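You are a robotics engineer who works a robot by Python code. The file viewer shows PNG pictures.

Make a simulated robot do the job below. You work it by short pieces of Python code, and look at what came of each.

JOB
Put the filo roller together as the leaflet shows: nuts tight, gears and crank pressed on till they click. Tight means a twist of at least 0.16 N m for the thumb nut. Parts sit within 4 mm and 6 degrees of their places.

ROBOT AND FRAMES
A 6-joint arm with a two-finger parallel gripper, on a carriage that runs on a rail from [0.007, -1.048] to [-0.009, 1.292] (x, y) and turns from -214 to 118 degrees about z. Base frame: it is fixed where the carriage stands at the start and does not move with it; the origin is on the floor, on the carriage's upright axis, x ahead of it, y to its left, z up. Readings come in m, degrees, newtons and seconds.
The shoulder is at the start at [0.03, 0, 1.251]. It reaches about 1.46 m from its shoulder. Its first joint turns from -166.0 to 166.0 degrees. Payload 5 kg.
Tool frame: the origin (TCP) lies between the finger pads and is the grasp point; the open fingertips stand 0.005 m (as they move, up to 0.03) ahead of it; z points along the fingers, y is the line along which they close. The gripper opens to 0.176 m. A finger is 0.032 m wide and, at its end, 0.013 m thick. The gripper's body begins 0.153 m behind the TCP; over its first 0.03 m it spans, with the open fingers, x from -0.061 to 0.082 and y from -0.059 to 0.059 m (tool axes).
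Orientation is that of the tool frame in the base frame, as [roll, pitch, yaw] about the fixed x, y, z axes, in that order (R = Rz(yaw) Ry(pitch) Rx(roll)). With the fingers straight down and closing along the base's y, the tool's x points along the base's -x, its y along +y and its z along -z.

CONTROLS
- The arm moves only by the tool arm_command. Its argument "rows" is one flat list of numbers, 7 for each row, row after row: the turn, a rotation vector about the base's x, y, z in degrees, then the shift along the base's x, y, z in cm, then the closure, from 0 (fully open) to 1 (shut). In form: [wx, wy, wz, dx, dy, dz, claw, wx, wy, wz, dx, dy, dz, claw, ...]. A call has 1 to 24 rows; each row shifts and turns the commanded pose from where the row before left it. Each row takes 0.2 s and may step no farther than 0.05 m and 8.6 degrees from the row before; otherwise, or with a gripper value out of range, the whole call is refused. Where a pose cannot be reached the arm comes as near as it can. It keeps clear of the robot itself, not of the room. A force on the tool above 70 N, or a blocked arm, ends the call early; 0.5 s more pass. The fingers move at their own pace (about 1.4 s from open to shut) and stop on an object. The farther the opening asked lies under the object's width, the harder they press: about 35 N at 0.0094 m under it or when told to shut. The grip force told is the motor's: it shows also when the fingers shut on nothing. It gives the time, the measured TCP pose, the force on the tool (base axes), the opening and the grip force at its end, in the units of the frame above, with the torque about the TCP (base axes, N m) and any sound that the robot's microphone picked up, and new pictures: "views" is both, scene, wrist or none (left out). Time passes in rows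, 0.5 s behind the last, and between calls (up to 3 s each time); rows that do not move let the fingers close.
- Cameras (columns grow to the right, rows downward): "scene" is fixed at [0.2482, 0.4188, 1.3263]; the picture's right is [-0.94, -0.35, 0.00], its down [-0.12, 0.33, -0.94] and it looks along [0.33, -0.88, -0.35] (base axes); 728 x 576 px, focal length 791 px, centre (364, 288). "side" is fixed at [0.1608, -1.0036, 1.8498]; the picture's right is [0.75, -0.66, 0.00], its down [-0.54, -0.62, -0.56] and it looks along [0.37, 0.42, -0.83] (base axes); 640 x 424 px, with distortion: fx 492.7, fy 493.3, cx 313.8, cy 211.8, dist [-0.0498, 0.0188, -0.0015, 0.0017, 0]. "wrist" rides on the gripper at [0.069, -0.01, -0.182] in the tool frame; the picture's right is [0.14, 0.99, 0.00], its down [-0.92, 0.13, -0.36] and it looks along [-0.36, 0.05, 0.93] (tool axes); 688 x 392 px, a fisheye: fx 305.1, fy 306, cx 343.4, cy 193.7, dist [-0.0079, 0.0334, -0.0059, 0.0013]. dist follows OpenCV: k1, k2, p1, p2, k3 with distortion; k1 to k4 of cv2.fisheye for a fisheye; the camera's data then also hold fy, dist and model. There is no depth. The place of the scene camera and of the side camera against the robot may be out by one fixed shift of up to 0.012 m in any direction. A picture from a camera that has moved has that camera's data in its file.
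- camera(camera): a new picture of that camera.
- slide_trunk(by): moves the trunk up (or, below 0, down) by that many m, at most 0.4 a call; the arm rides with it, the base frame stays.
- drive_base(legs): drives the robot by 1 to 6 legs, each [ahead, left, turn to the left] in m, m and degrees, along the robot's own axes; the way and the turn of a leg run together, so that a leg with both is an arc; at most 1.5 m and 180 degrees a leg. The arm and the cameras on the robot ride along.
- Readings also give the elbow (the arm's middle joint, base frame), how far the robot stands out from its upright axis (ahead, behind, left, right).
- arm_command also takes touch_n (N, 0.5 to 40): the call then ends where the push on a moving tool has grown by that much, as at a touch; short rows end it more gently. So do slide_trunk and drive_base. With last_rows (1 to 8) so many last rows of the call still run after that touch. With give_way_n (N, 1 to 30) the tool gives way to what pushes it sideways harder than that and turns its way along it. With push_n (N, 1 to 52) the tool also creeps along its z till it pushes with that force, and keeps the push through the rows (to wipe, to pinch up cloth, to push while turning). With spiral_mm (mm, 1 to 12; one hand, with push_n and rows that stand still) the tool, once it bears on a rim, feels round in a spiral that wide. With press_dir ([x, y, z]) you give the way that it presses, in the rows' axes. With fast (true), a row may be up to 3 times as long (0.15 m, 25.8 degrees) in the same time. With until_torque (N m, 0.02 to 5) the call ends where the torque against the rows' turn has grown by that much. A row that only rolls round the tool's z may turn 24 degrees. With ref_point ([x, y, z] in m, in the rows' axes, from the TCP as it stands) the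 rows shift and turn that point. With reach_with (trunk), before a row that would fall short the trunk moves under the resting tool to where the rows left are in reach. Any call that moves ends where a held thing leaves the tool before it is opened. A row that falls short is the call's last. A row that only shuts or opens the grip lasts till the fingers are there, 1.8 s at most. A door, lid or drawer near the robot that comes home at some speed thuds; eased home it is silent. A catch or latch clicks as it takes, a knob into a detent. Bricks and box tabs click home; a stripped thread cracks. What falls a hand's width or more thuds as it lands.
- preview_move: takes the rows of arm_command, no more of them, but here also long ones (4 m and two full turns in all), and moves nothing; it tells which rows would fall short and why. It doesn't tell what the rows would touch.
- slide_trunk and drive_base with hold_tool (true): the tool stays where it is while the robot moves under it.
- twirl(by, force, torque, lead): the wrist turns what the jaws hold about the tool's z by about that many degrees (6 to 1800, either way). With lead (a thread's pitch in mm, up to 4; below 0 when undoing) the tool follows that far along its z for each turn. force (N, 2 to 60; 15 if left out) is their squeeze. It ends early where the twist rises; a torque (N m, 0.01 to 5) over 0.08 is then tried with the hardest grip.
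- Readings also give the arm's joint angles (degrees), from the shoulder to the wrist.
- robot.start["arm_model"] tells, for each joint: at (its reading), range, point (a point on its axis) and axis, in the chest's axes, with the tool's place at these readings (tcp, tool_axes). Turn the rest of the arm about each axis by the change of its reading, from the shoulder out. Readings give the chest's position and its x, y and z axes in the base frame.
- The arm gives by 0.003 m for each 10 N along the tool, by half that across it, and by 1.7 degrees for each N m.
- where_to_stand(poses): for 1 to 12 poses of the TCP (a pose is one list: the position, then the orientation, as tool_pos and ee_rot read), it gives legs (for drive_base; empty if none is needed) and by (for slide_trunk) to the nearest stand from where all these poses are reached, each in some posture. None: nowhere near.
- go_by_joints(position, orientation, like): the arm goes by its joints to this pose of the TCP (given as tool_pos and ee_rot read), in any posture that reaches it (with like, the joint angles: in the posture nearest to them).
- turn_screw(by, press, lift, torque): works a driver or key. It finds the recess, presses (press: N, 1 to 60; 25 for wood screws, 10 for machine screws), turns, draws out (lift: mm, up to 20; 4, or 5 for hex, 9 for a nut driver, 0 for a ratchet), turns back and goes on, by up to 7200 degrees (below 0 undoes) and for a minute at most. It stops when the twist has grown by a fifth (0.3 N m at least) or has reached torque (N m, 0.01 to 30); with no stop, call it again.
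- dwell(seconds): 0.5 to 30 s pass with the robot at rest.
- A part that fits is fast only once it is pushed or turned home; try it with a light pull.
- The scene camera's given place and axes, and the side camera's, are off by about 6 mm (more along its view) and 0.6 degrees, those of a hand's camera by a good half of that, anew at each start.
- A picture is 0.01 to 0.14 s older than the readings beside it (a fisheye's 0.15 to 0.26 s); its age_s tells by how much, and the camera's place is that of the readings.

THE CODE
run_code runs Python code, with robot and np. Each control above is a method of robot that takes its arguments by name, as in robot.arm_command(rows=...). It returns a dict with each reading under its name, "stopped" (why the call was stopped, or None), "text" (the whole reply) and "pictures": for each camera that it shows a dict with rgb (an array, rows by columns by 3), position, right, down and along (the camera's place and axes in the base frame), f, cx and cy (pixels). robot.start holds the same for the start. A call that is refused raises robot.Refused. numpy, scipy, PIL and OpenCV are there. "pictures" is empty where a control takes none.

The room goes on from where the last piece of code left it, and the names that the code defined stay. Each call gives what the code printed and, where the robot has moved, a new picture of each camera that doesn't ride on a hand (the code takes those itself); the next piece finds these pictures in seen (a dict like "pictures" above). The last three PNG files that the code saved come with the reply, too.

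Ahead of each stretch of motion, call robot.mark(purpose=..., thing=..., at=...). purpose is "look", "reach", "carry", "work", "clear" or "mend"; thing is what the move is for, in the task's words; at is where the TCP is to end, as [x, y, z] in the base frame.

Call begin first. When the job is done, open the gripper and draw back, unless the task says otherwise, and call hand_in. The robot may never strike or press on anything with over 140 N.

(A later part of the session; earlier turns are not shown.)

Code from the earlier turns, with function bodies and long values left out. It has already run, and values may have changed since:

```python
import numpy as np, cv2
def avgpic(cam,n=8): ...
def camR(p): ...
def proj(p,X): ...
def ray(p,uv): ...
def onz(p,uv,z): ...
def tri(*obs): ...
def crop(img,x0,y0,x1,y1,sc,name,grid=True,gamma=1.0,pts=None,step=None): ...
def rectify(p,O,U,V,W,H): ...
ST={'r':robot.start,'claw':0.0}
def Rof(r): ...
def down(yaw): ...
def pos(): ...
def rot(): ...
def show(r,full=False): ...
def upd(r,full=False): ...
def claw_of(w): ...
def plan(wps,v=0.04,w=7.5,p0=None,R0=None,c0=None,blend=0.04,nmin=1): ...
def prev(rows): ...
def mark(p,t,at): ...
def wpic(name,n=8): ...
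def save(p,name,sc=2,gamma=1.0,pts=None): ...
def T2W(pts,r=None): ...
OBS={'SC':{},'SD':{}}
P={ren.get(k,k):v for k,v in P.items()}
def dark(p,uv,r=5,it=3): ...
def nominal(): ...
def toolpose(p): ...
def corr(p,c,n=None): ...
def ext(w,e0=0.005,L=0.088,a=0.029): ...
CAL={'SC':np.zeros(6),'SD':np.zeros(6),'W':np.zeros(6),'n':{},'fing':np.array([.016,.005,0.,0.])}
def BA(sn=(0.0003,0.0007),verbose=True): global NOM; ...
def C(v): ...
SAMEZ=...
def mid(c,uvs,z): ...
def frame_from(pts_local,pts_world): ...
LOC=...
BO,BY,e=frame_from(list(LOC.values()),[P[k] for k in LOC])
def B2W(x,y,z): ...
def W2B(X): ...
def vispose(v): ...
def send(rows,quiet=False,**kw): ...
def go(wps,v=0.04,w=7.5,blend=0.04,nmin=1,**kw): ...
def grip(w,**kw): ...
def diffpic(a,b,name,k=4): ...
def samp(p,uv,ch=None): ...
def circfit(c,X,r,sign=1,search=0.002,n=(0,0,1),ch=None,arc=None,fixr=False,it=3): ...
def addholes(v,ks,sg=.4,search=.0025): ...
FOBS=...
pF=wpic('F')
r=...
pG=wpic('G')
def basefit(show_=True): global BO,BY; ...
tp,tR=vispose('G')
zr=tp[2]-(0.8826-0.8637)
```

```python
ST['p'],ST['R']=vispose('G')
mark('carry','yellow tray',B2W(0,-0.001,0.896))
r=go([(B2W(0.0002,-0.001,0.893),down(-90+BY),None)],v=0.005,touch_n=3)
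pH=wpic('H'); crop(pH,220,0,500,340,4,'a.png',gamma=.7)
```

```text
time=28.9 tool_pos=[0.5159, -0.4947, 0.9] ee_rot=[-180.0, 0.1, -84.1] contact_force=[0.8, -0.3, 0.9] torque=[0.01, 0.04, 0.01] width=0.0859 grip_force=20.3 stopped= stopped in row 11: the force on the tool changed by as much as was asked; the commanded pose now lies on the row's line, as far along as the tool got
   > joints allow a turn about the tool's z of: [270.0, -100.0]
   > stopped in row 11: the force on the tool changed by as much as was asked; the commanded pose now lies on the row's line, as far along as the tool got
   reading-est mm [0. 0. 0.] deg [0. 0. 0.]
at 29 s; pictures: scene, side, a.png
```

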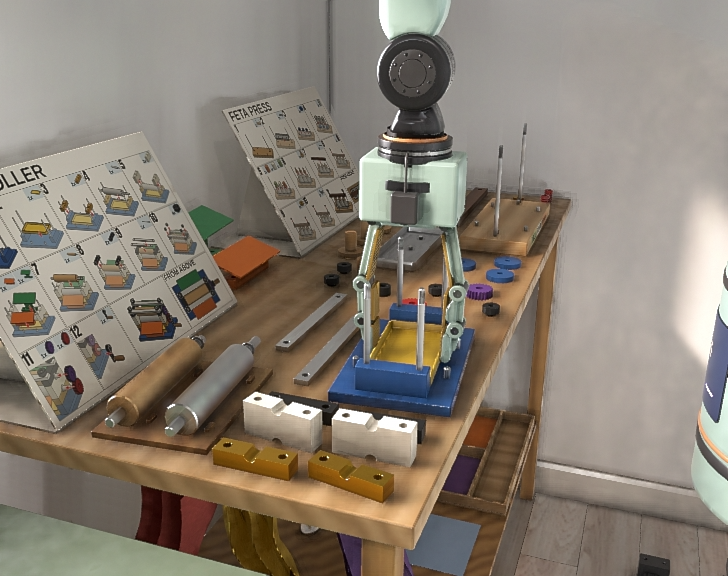

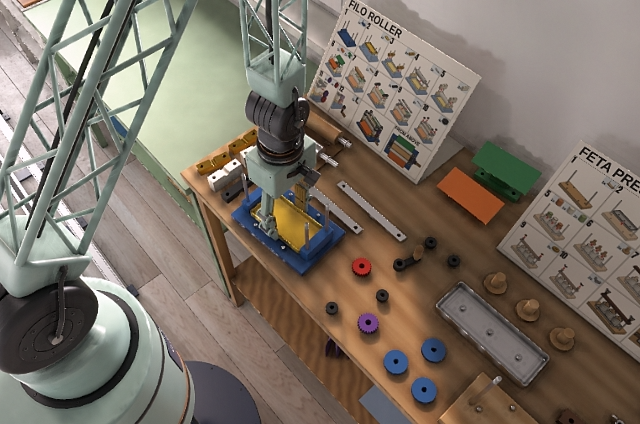

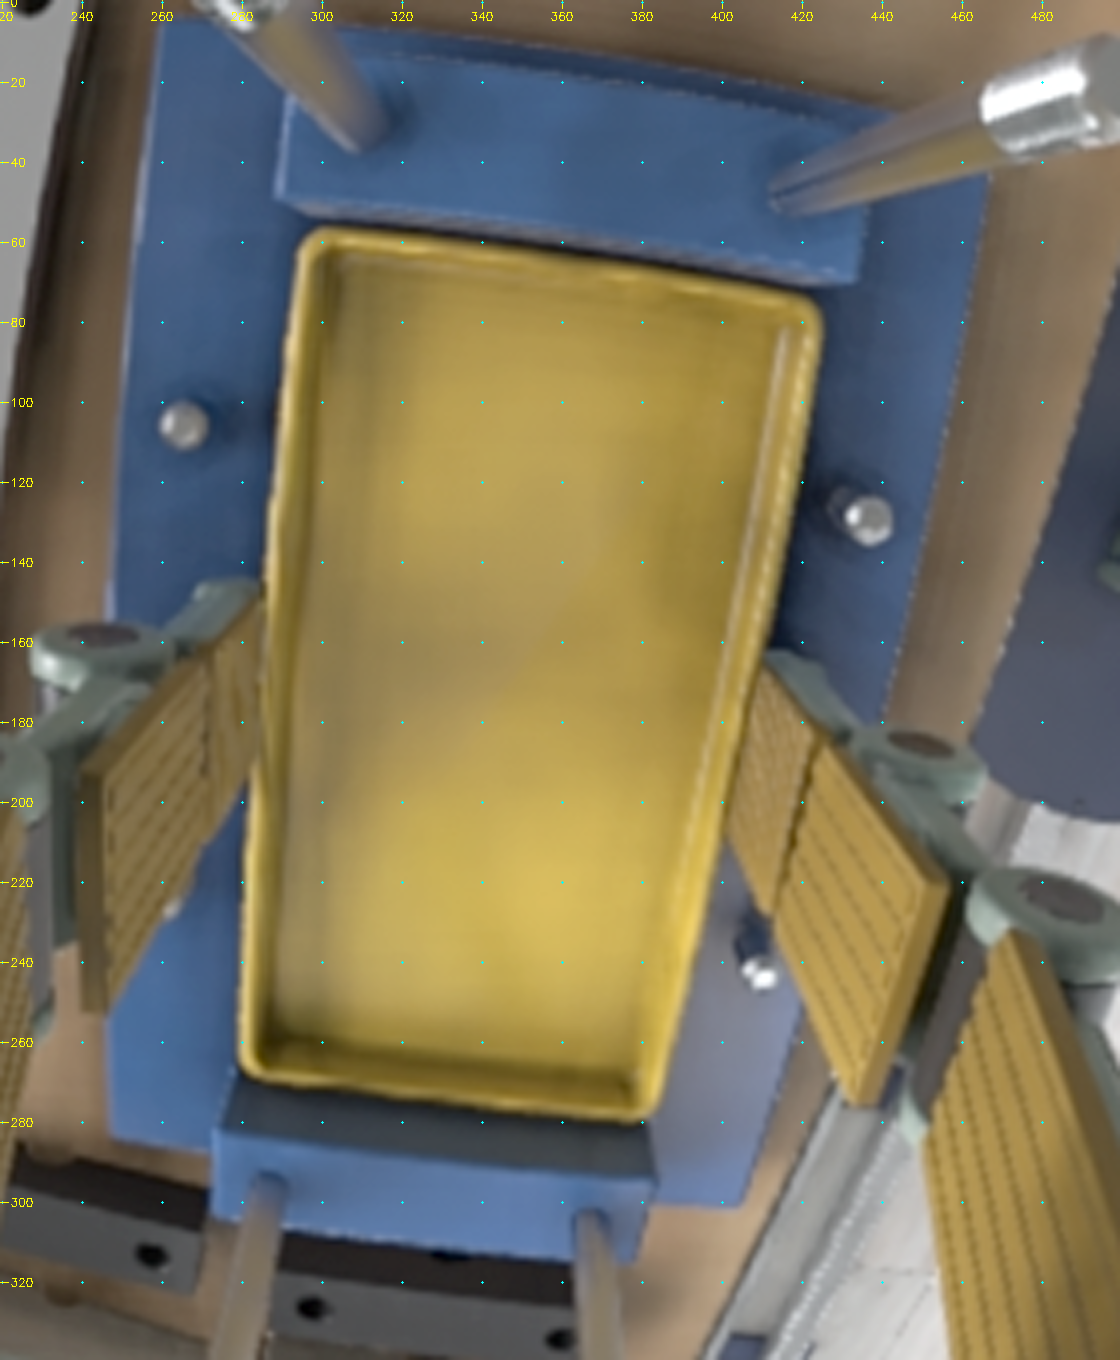

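```python
OBS['H']={'pin4':(265.4,105.7,.5),'pin3':(436.8,129.7,.5),'pin2':(409.6,242.7,.7),'basec4':(246.5,283.7,1),'basec1':(405,300.8,1)}
for k,uv in {'k1a':(297.5,326.5),'k1b':(359.5,334),'k2b':(257.3,313.3)}.items(): OBS['H'][k]=(*dark(pH,uv,6),.5)
for k,(b,h) in {'ped1':((328,135.5),(288,49)),'ped2':((395.5,141.5),(434.3,69.5)),'ped3':((320.5,248.5),(272.5,281.5)),'ped4':((378.5,252.3),(383.5,294)),'ped5':((320,261),(272,303.5)),'ped6':((377,265),(379,314.5))}.items():
    OBS['B'][k]=(*b,1); OBS['H'][k]=(*h,1); P[k]=onz(C('B'),b,.898)
SAMEZ.append(['ped1','ped2','ped3','ped4','ped5','ped6','footA','footB','footC','footD'])
BA(sn=(0.0008,0.0012),verbose=False); basefit()
print(W2B([P['ped%d'%i] for i in range(1,7)]), W2B([P['basec%d'%i] for i in range(1,5)]))
ST['p'],ST['R']=vispose('H'); print(W2B(ST['p']))
def partpose(a,b):
    d=P[a]-P[b]; return (P[a]+P[b])/2,np.degrees(np.arctan2(d[1],d[0]))
for n in('g1','g2','w1','w2','k1','k2'): print(n,partpose(n+'a',n+'b'))
g,gy=partpose('g1a','g1b')
mark('clear','yellow tray',B2W(0,0,1.0))
r=grip(0.100)
mark('reach','brass bearing block',(g[0],g[1],0.95))
r=go([(B2W(0,0,0.98),None,None),(B2W(0,0.005,1.06),down(-90+BY-12),claw_of(.09)),((g[0],g[1]-0.03,1.06),down(180+gy+8),claw_of(0.045)),((g[0],g[1],0.945),down(180+gy),claw_of(0.040))],v=0.04,blend=.04)
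pI=wpic('I'); save(pI,'a.png',pts=proj(C('I'),np.array(list(P.values()))))
```

```text
base [ 0.5173 -0.4946] 5.803526268784914 {'studA': [0.2, -0.9], 'studB': [0.3, -1.2], 'studC': [0.1, 0.8], 'studD': [-0.3, 0.7], 'pin1': [-0.5, -0.1], 'pin2': [0.4, 0.0], 'pin3': [0.5, 0.2], 'pin4': [-0.6, 0.3]} 0.9991693060422466 0.8793046148112504 0.8565853215236455
[[ 0.044  -0.0826  0.8988]
 [-0.0435 -0.0835  0.8988]
 [ 0.0435  0.0831  0.8988]
 [-0.0432  0.0825  0.8988]
 [ 0.0436  0.1064  0.8988]
 [-0.0443  0.1054  0.8988]] [[-0.075   0.1162  0.8658]
 [-0.0742 -0.117   0.8653]
 [ 0.0752 -0.1168  0.8647]
 [ 0.0744  0.1179  0.8665]]
[-0.0015 -0.0005  0.901 ]
g1 (array([ 0.4939, -0.2242,  0.8685]), np.float64(-10.262101845860188))
g2 (array([ 0.5982, -0.2179,  0.8685]), np.float64(0.5308132465564371))
w1 (array([ 0.4901, -0.2852,  0.8905]), np.float64(1.378793488338036))
w2 (array([ 0.5959, -0.2797,  0.8905]), np.float64(-7.343710830939273))
k1 (array([ 0.4927, -0.3302,  0.8664]), np.float64(4.140135422818187))
k2 (array([ 0.5988, -0.3338,  0.8664]), np.float64(0.15719494573182916))
time=29.5 tool_pos=[0.5158, -0.4947, 0.8999] ee_rot=[-180.0, 0.2, -84.2] contact_force=[0.0, -0.1, -0.7] torque=[0.02, -0.01, 0.03] width=0.1 grip_force=0.0 stopped= None
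   > mean force: [0.06, -0.43, 0.03]
   > joints allow a turn about the tool's z of: [270.0, -100.0]
   reading-est mm [-0.1  0.6 -1.1] deg [ 0.04  0.02 -0.08]
time=34.3 tool_pos=[0.4963, -0.2251, 0.9444] ee_rot=[179.9, 0.1, 169.4] contact_force=[0.4, -0.4, 1.0] torque=[0.01, -0.04, 0.0] width=0.0406 grip_force=0.1 stopped= None
   > joints allow a turn about the tool's z of: [130.0, -220.0]
   reading-est mm [ 2.4 -0.9 -0.6] deg [ 0.08 -0.12 -0.34]
at 34 s; pictures: scene, side, a.png
```

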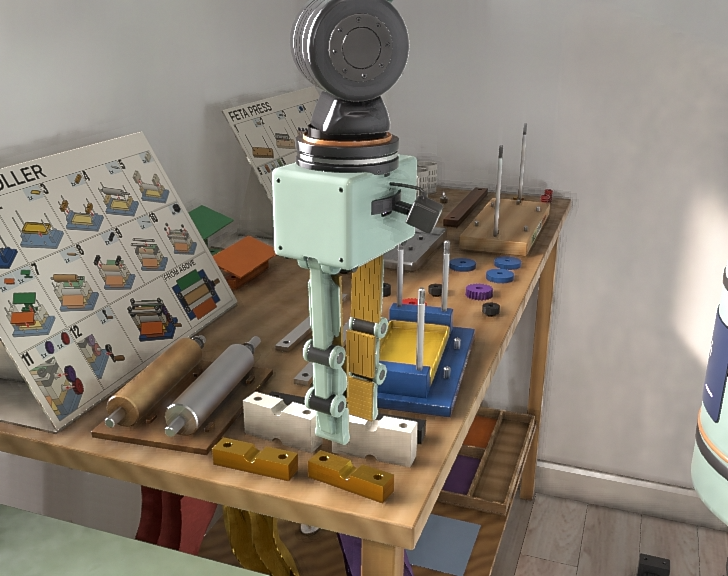

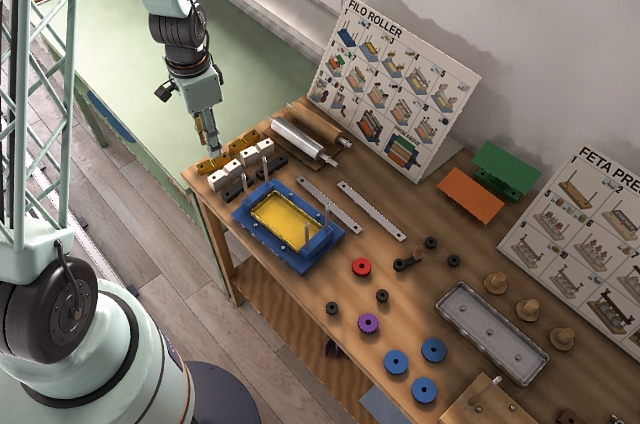

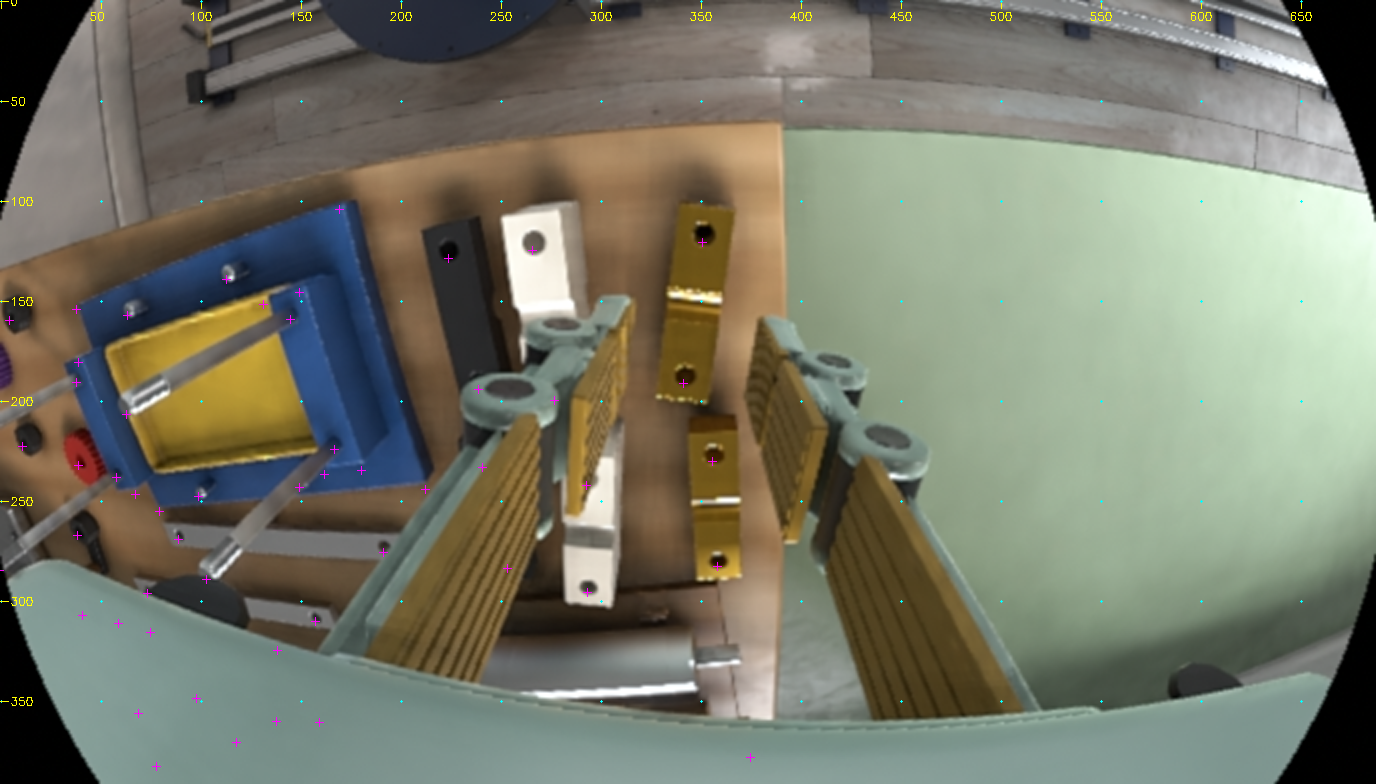

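```python
crop(pI,200,90,430,320,6,'a.png',gamma=.7); crop(pI,0,90,230,320,6,'b.png',gamma=.8)
SCI=avgpic('scene',6); crop(SCI,290,330,420,470,9,'c.png')
```

```text
at 34 s; pictures: a.png, b.png, c.png
```

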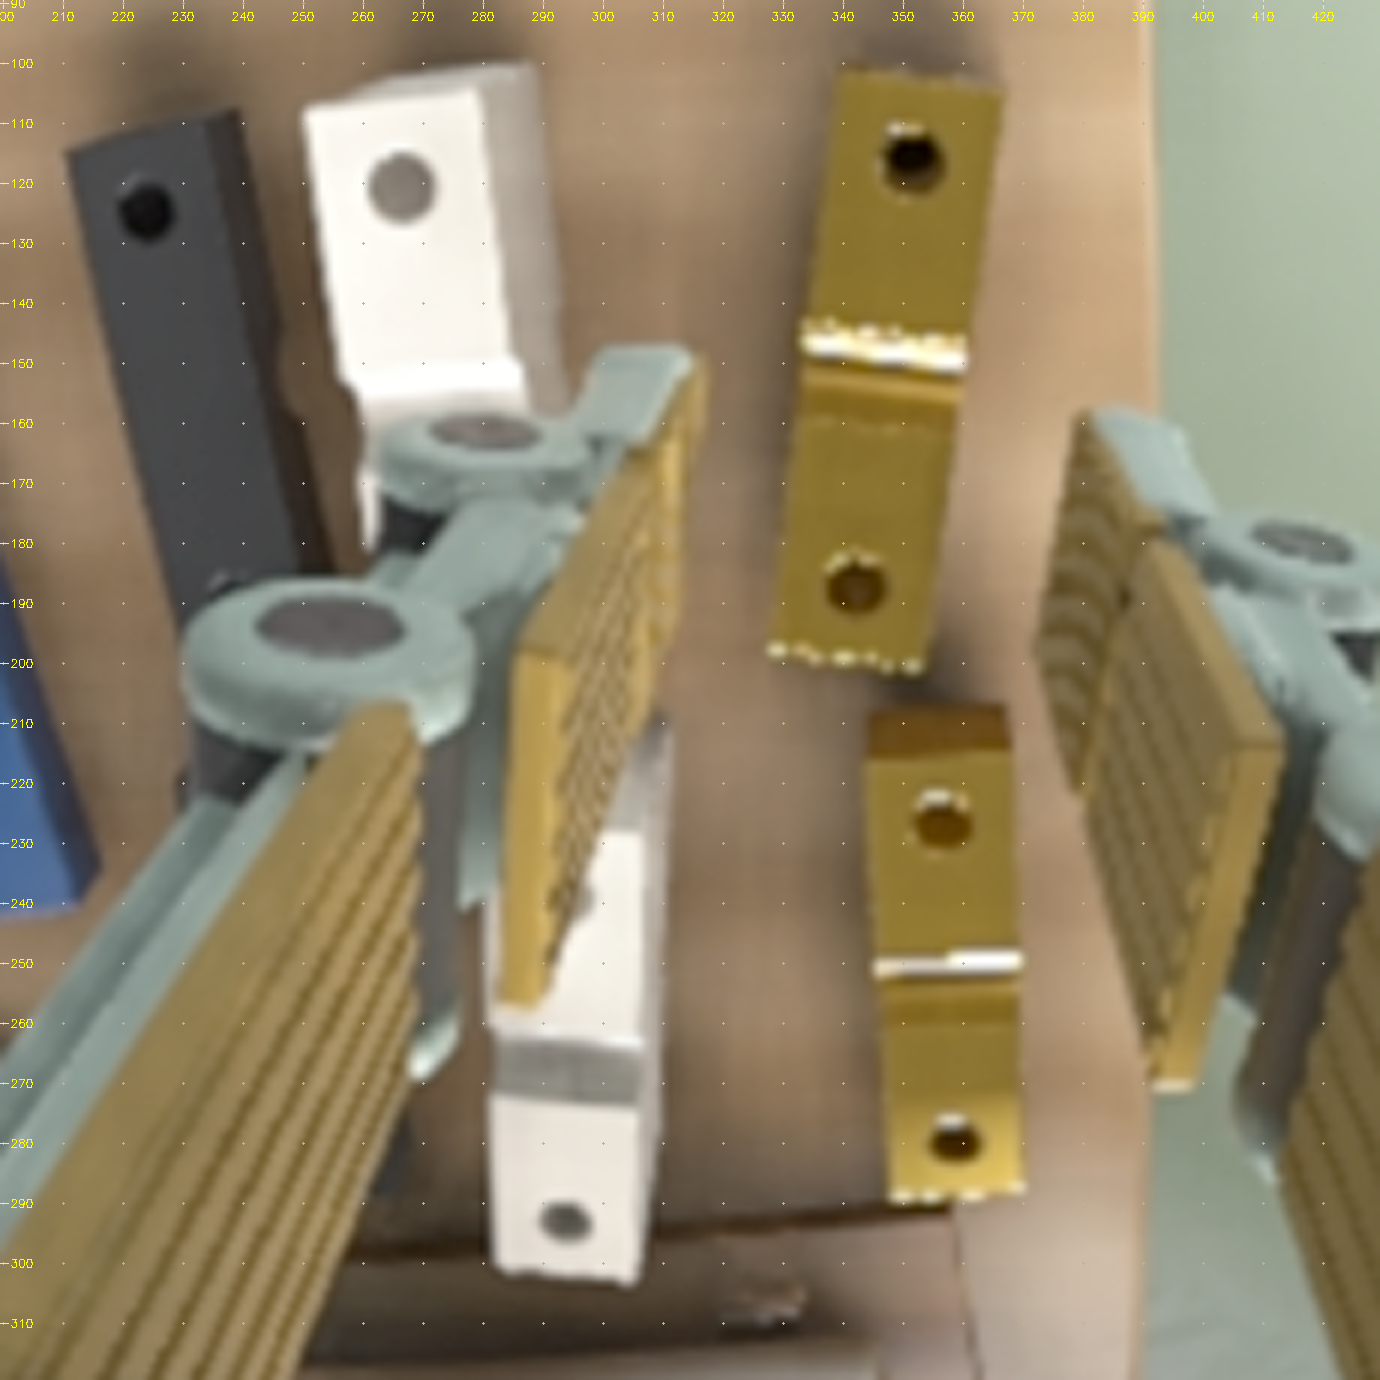

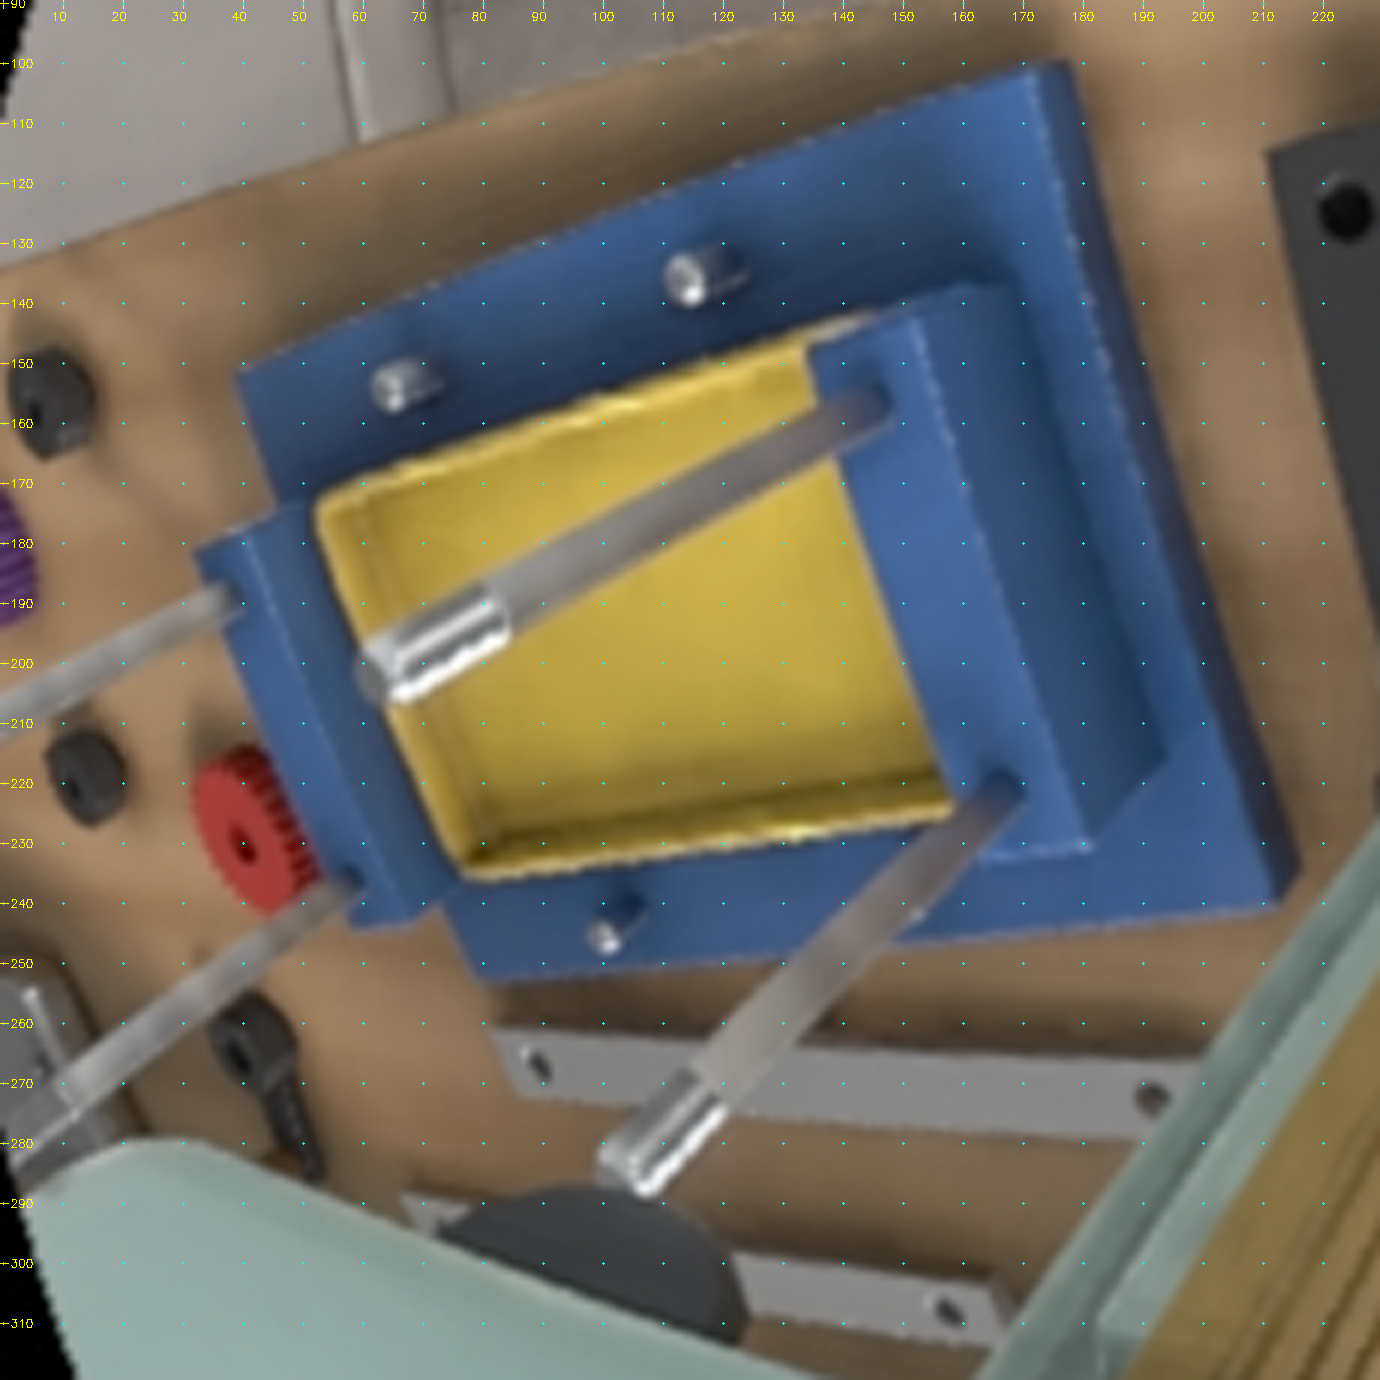

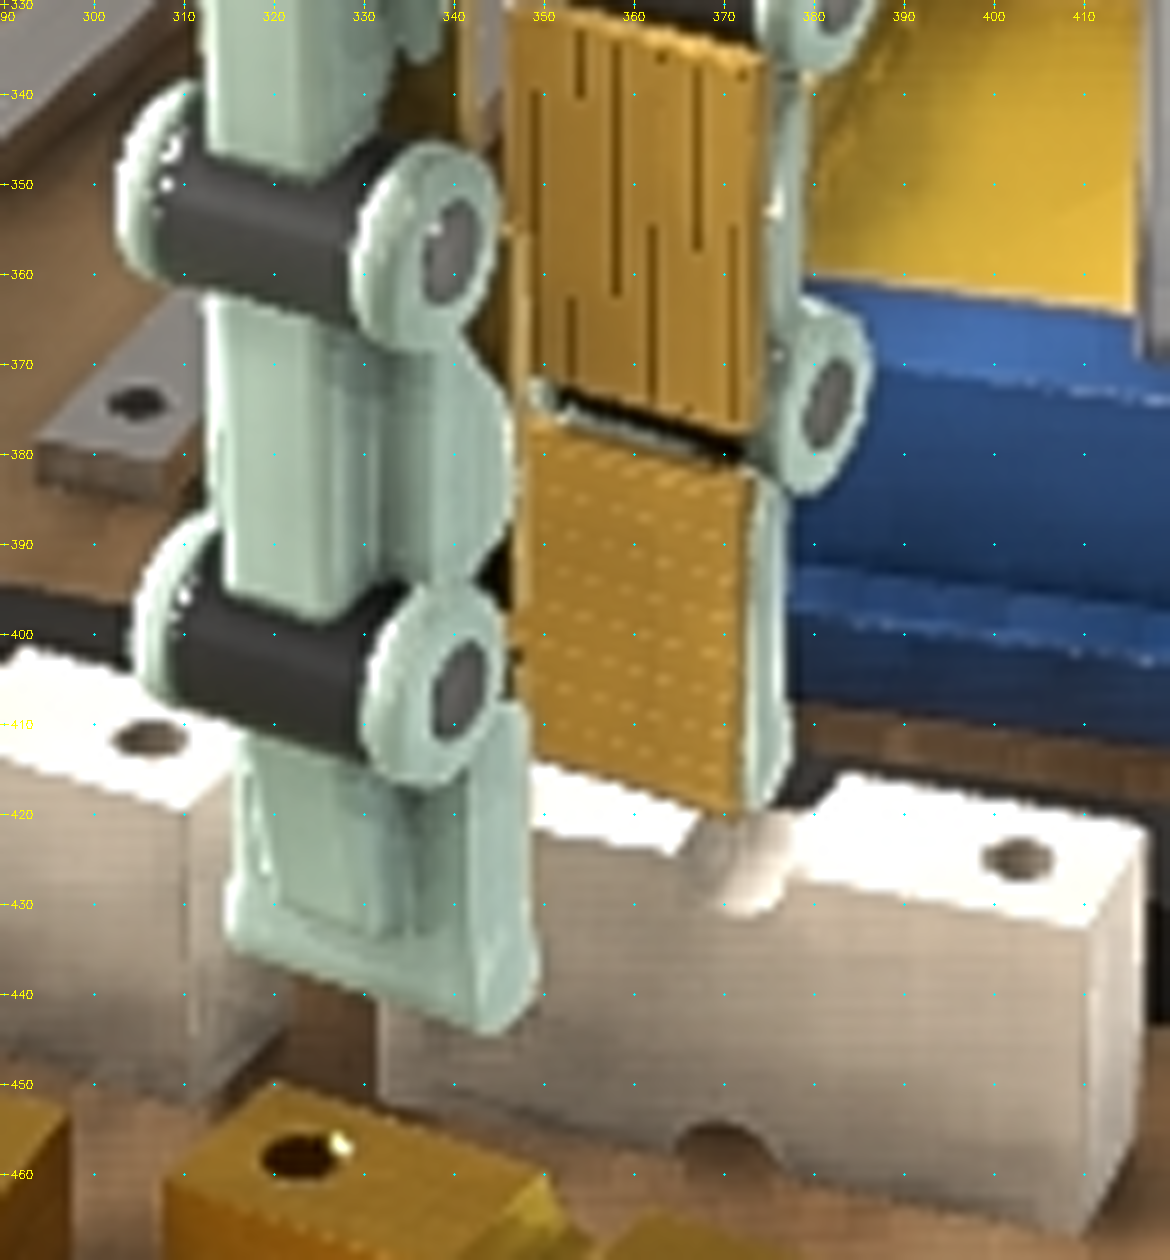

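```python
OBS['I']={'g1b':(351.4,116.0,.4),'g1a':(342.2,186.6,.4),'g2b':(356.5,226.2,.4),'g2a':(358.6,279.3,.4),'w1b':(266.6,120.8,.3),'w2a':(293.7,293.2,.3),'k1b':(223.7,124.3,.4),
'b1a':(191.4,272.6,.5),'b1b':(89,266.7,.5),'b2a':(157.3,307.7,.6),'red':(39.8,230.6,.6),'crankhub':(39.3,264.7,.8),'pin2':(113.3,136.2,.6),'pin3':(64.3,154.2,.6),'pin4':(100.1,245.8,.6),
'studB':(61.5,202,.8),'studA':(103.3,285,.8),'basec1':(171.7,100.5,.8),'basec2':(38.5,152,.8),'basec3':(80,253.5,.8),'basec4':(212,240.8,.8),'ped6':(151.5,142.7,.8),'ped5':(181.5,231,.8),'ped4':(133.7,147.5,.8),'ped3':(162.5,232.8,1),'ped2':(40.3,177.8,1),'ped1':(67.8,243.3,1)}
FOBS+=[('I','I',1,-1,317.3,148.5),('I','I',-1,-1,312.5,192),('I','I',1,1,378.7,158),('I','I',-1,1,371.7,199.5),('I','SC',1,-1,370.8,420.5)]
BA(sn=(0.0009,0.0012)); basefit()
for n in('g1','g2','w1','w2','k1','k2'): print(n,partpose(n+'a',n+'b'),np.linalg.norm(P[n+'a']-P[n+'b']))
print(vispose('I')[0],vispose('I')[1].as_euler('xyz',degrees=True),toolpose(pI)[0],ST['p'])
print(onz(C('I'),[(339.5,100.5),(366.7,104),(327.3,199),(353,202)],P['g1a'][2]))
```

```text
SC [-0.0047 -0.0058 -0.0061 -0.0023  0.006  -0.004 ]
SD [-0.0095 -0.0046 -0.0037 -0.0069  0.0012  0.0057]
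W [-0.0002 -0.0005  0.0001 -0.0085 -0.0027 -0.0007]
fing [0.016  0.0048 0.001  0.0021]
sdW [0.0004 0.0008 0.0017 0.0017 0.0015 0.0016] sd pt [0.0007 0.0008 0.0019]
SC rms 0.27 {} 
SD rms 0.3 {} 
B rms 0.33 {} [ 0.0003 -0.0005  0.0002 -0.0012 -0.0008  0.0004]
A rms 0.17 {} [-0.0002  0.0004  0.0005  0.0006  0.0005  0.0021]
C rms 0.39 {'tray3': [1.3, 0.2]} [-0.0004  0.0006  0.0014  0.0007  0.0008 -0.0004]
D rms 0.1 {} [ 0.0005  0.0004 -0.      0.0002 -0.0003 -0.0005]
E rms 0.15 {} [ 0.0006  0.0005 -0.0021 -0.     -0.0006 -0.0001]
F rms 0.1 {} [-0.0003 -0.0001 -0.001  -0.0002 -0.0001 -0.0002]
G rms 0.31 {'basec4': [0.4, -1.3]} [-0.0015 -0.0004 -0.0003  0.0001  0.0012  0.0004]
H rms 0.28 {} [-0.0004 -0.0003  0.     -0.0002  0.0002  0.0004]
I rms 0.32 {} [ 0.0014 -0.0002  0.001  -0.0007 -0.0007 -0.0009]
f rms 0.83 {('B', 'B', -1, -1): [0.3, -2.4], ('B', 'SC', 1, -1): [-1.3, -0.0], ('E', 'E', -1, 1): [1.7, 0.1], ('E', 'E', 1, -1): [-2.2, -0.6], ('I', 'I', 1, -1): [1.4, 1.5], ('I', 'I', -1, -1): [1.4, -0.2], ('I', 'I', -1, 1): [-1.5, -0.3]} 
base [ 0.5166 -0.4948] 6.011731521496854 {'studA': [0.3, -0.3], 'studB': [0.3, -2.2], 'studC': [-0.0, 0.7], 'studD': [-0.4, 0.7], 'pin1': [-0.4, 0.1], 'pin2': [0.3, 0.2], 'pin3': [0.3, 0.4], 'pin4': [-0.4, 0.4]} 0.9992951317914014 0.8790593546172578 0.8564177825343061
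g1 (array([ 0.492 , -0.2238,  0.8683]), np.float64(-9.888298632446535)) 0.06410323275094768
g2 (array([ 0.5966, -0.2173,  0.8683]), np.float64(0.5202602438979632)) 0.0641615433754294
w1 (array([ 0.4887, -0.285 ,  0.8905]), np.float64(1.4193514657950053)) 0.06407110761656606
w2 (array([ 0.5948, -0.2792,  0.8905]), np.float64(-7.309362683454528)) 0.06459149318873354
k1 (array([ 0.4913, -0.3302,  0.8665]), np.float64(4.492473509147351)) 0.06409926942174268
k2 (array([ 0.5977, -0.3334,  0.8665]), np.float64(0.2617371740630658)) 0.06410312143451508
[ 0.4967 -0.2254  0.9455] [179.9611   0.0983 169.3146] [ 0.4952 -0.225   0.9445] [ 0.4939 -0.2242  0.945 ]
[[ 0.4465 -0.2277  0.8684]
 [ 0.4505 -0.205   0.8684]
 [ 0.5349 -0.2435  0.8684]
 [ 0.539  -0.22    0.8684]]
at 34 s; pictures: none, as the robot has not moved
```

```python
LOC={'studA':(.032,.095),'studB':(-.032,.095),'studC':(.032,-.095),'studD':(-.032,-.095),'pin1':(.059,.045),'pin2':(-.059,.045),'pin3':(-.059,-.045),'pin4':(.059,-.045),
'basec1':(-.075,.117),'basec2':(-.075,-.117),'basec3':(.075,-.117),'basec4':(.075,.117),'ped1':(.044,-.083),'ped2':(-.044,-.083),'ped3':(.044,.083),'ped4':(-.044,.083)}
basefit()
ST['p'],ST['R']=vispose('I'); g,gy=partpose('g1a','g1b')
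def descend(p,R,claw,fast_to,v1=0.015,touch=4):
    """one straight way down: quick first part, last part with a touch stop"""
    p=np.array(p,float); r=None
    if ST['p'][2]>p[2]+fast_to+0.004:
        r=go([(p+[0,0,fast_to],R,claw)],v=v1,quiet=True)
    return go([(p,R,claw)],v=0.006,touch_n=touch)
mark('reach','brass bearing block',(g[0],g[1],0.8825))
r=descend((g[0],g[1],0.8825),down(180+gy),claw_of(0.035),0.022)
if not r['stopped']: r=grip(0.0)
pJ=wpic('J'); crop(pJ,200,70,430,320,5,'a.png',gamma=.7)
```

```text
base [ 0.5166 -0.4947] 6.105353171120983 {'studA': [0.4, -0.5], 'studB': [0.4, -2.3], 'studC': [-0.2, 0.5], 'studD': [-0.7, 0.5], 'pin1': [0.1, -0.1], 'pin2': [-0.2, 0.1], 'pin3': [-0.3, 0.2], 'pin4': [-0.0, 0.2], 'basec1': [0.1, 0.2], 'basec2': [0.5, -0.1], 'basec3': [0.2, -0.2], 'basec4': [-0.6, 0.4], 'ped1': [-0.2, 0.1], 'ped2': [0.1, -0.5], 'ped3': [-0.3, 0.5], 'ped4': [0.6, 0.8]} 0.9992951317914014 0.8790593546172578 0.8564177825343061
time=37.0 tool_pos=[0.4905, -0.224, 0.8813] ee_rot=[180.0, 0.1, 170.1] contact_force=[0.0, 0.1, 1.0] torque=[0.04, -0.02, 0.02] width=0.0353 grip_force=0.1 stopped= None
   > joints allow a turn about the tool's z of: [130.0, -220.0]
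   reading-est mm [-1.5 -0.2 -1.2] deg [-0.02 -0.1  -0.01]
time=37.8 tool_pos=[0.4906, -0.2239, 0.8813] ee_rot=[179.9, 0.1, 170.1] contact_force=[0.4, 0.6, -0.4] torque=[-0.1, -0.12, 0.0] width=0.0238 grip_force=35.6 stopped= None
   > mean force: [0.11, 0.33, 0.12]
   > joints allow a turn about the tool's z of: [130.0, -220.0]
   reading-est mm [-1.4 -0.1 -1.2] deg [ 0.08 -0.12 -0.01]
at 38 s; pictures: scene, side, a.png
```

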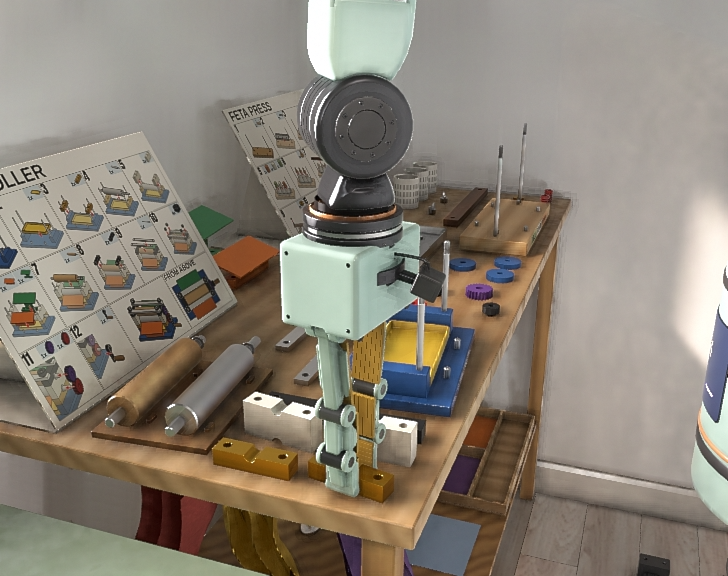

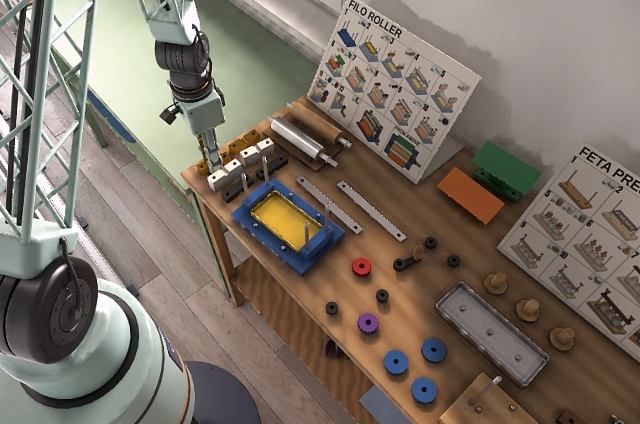

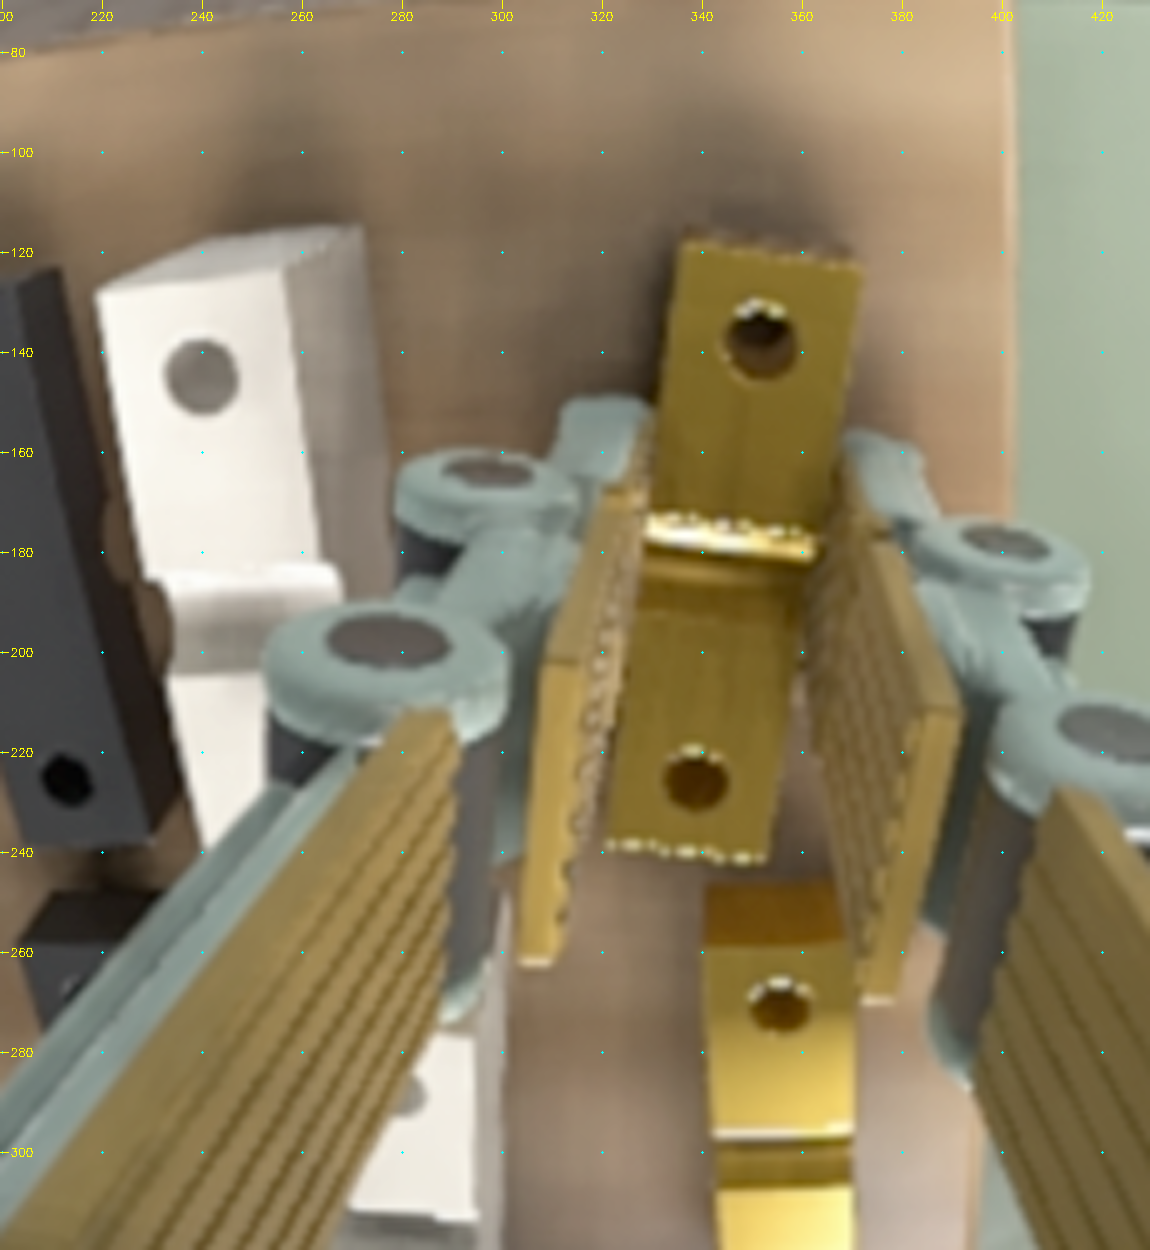

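```python
OBS['J']={'w1b':(240.1,145,.3),'k1a':(213,225.5,.5),'g2b':(355.6,270.8,.4)}
c=C('J')
def intool(p,uv,zt):
    """pixels -> points in the tool frame on the plane z=zt"""
    c=corr(p,CAL['W']); tp,tR=toolpose(p); d=tR.inv().apply(ray(c,uv)); o=tR.inv().apply(c['position']-tp)
    return np.squeeze(o+d*((zt-o[2])/d[:,2])[:,None])
def twoholes(p,uv,dist):
    z=0.014
    for i in range(10):
        h=intool(p,uv,z); z=(z+0.182)*dist/np.linalg.norm(h[0]-h[1])-0.182
    return h
print(twoholes(pJ,[(351.6,137.6),(338.6,225.2)],.064), intool(pJ,[(351.6,137.6),(338.6,225.2)],0.8825-0.8683))
mark('carry','brass bearing block',B2W(0,0.095,0.931))
r=go([((g[0],g[1],0.93),None,None),(B2W(0,0.235,1.045),down(180+BY),None),(B2W(0,0.172,1.042),None,None)],v=0.035,blend=.04)
pK=wpic('K'); save(pK,'a.png',pts=proj(C('K'),np.array(list(P.values())))); crop(pK,90,70,400,290,5,'b.png',gamma=.8)
```

```text
[[ 0.0311 -0.0002  0.0136]
 [-0.0329 -0.0002  0.0136]] [[ 0.0309 -0.0002  0.0142]
 [-0.0333 -0.0001  0.0142]]
time=39.9 tool_pos=[0.4963, -0.3235, 1.0424] ee_rot=[-179.9, -0.2, -173.6] contact_force=[0.2, -0.4, -1.9] torque=[-0.02, 0.03, -0.02] width=0.0238 grip_force=34.3 stopped= None
   > joints allow a turn about the tool's z of: [150.0, -190.0]
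   reading-est mm [-2.   0.1  0.4] deg [-0.12  0.19  0.29]
at 40 s; pictures: scene, side, a.png, b.png
```

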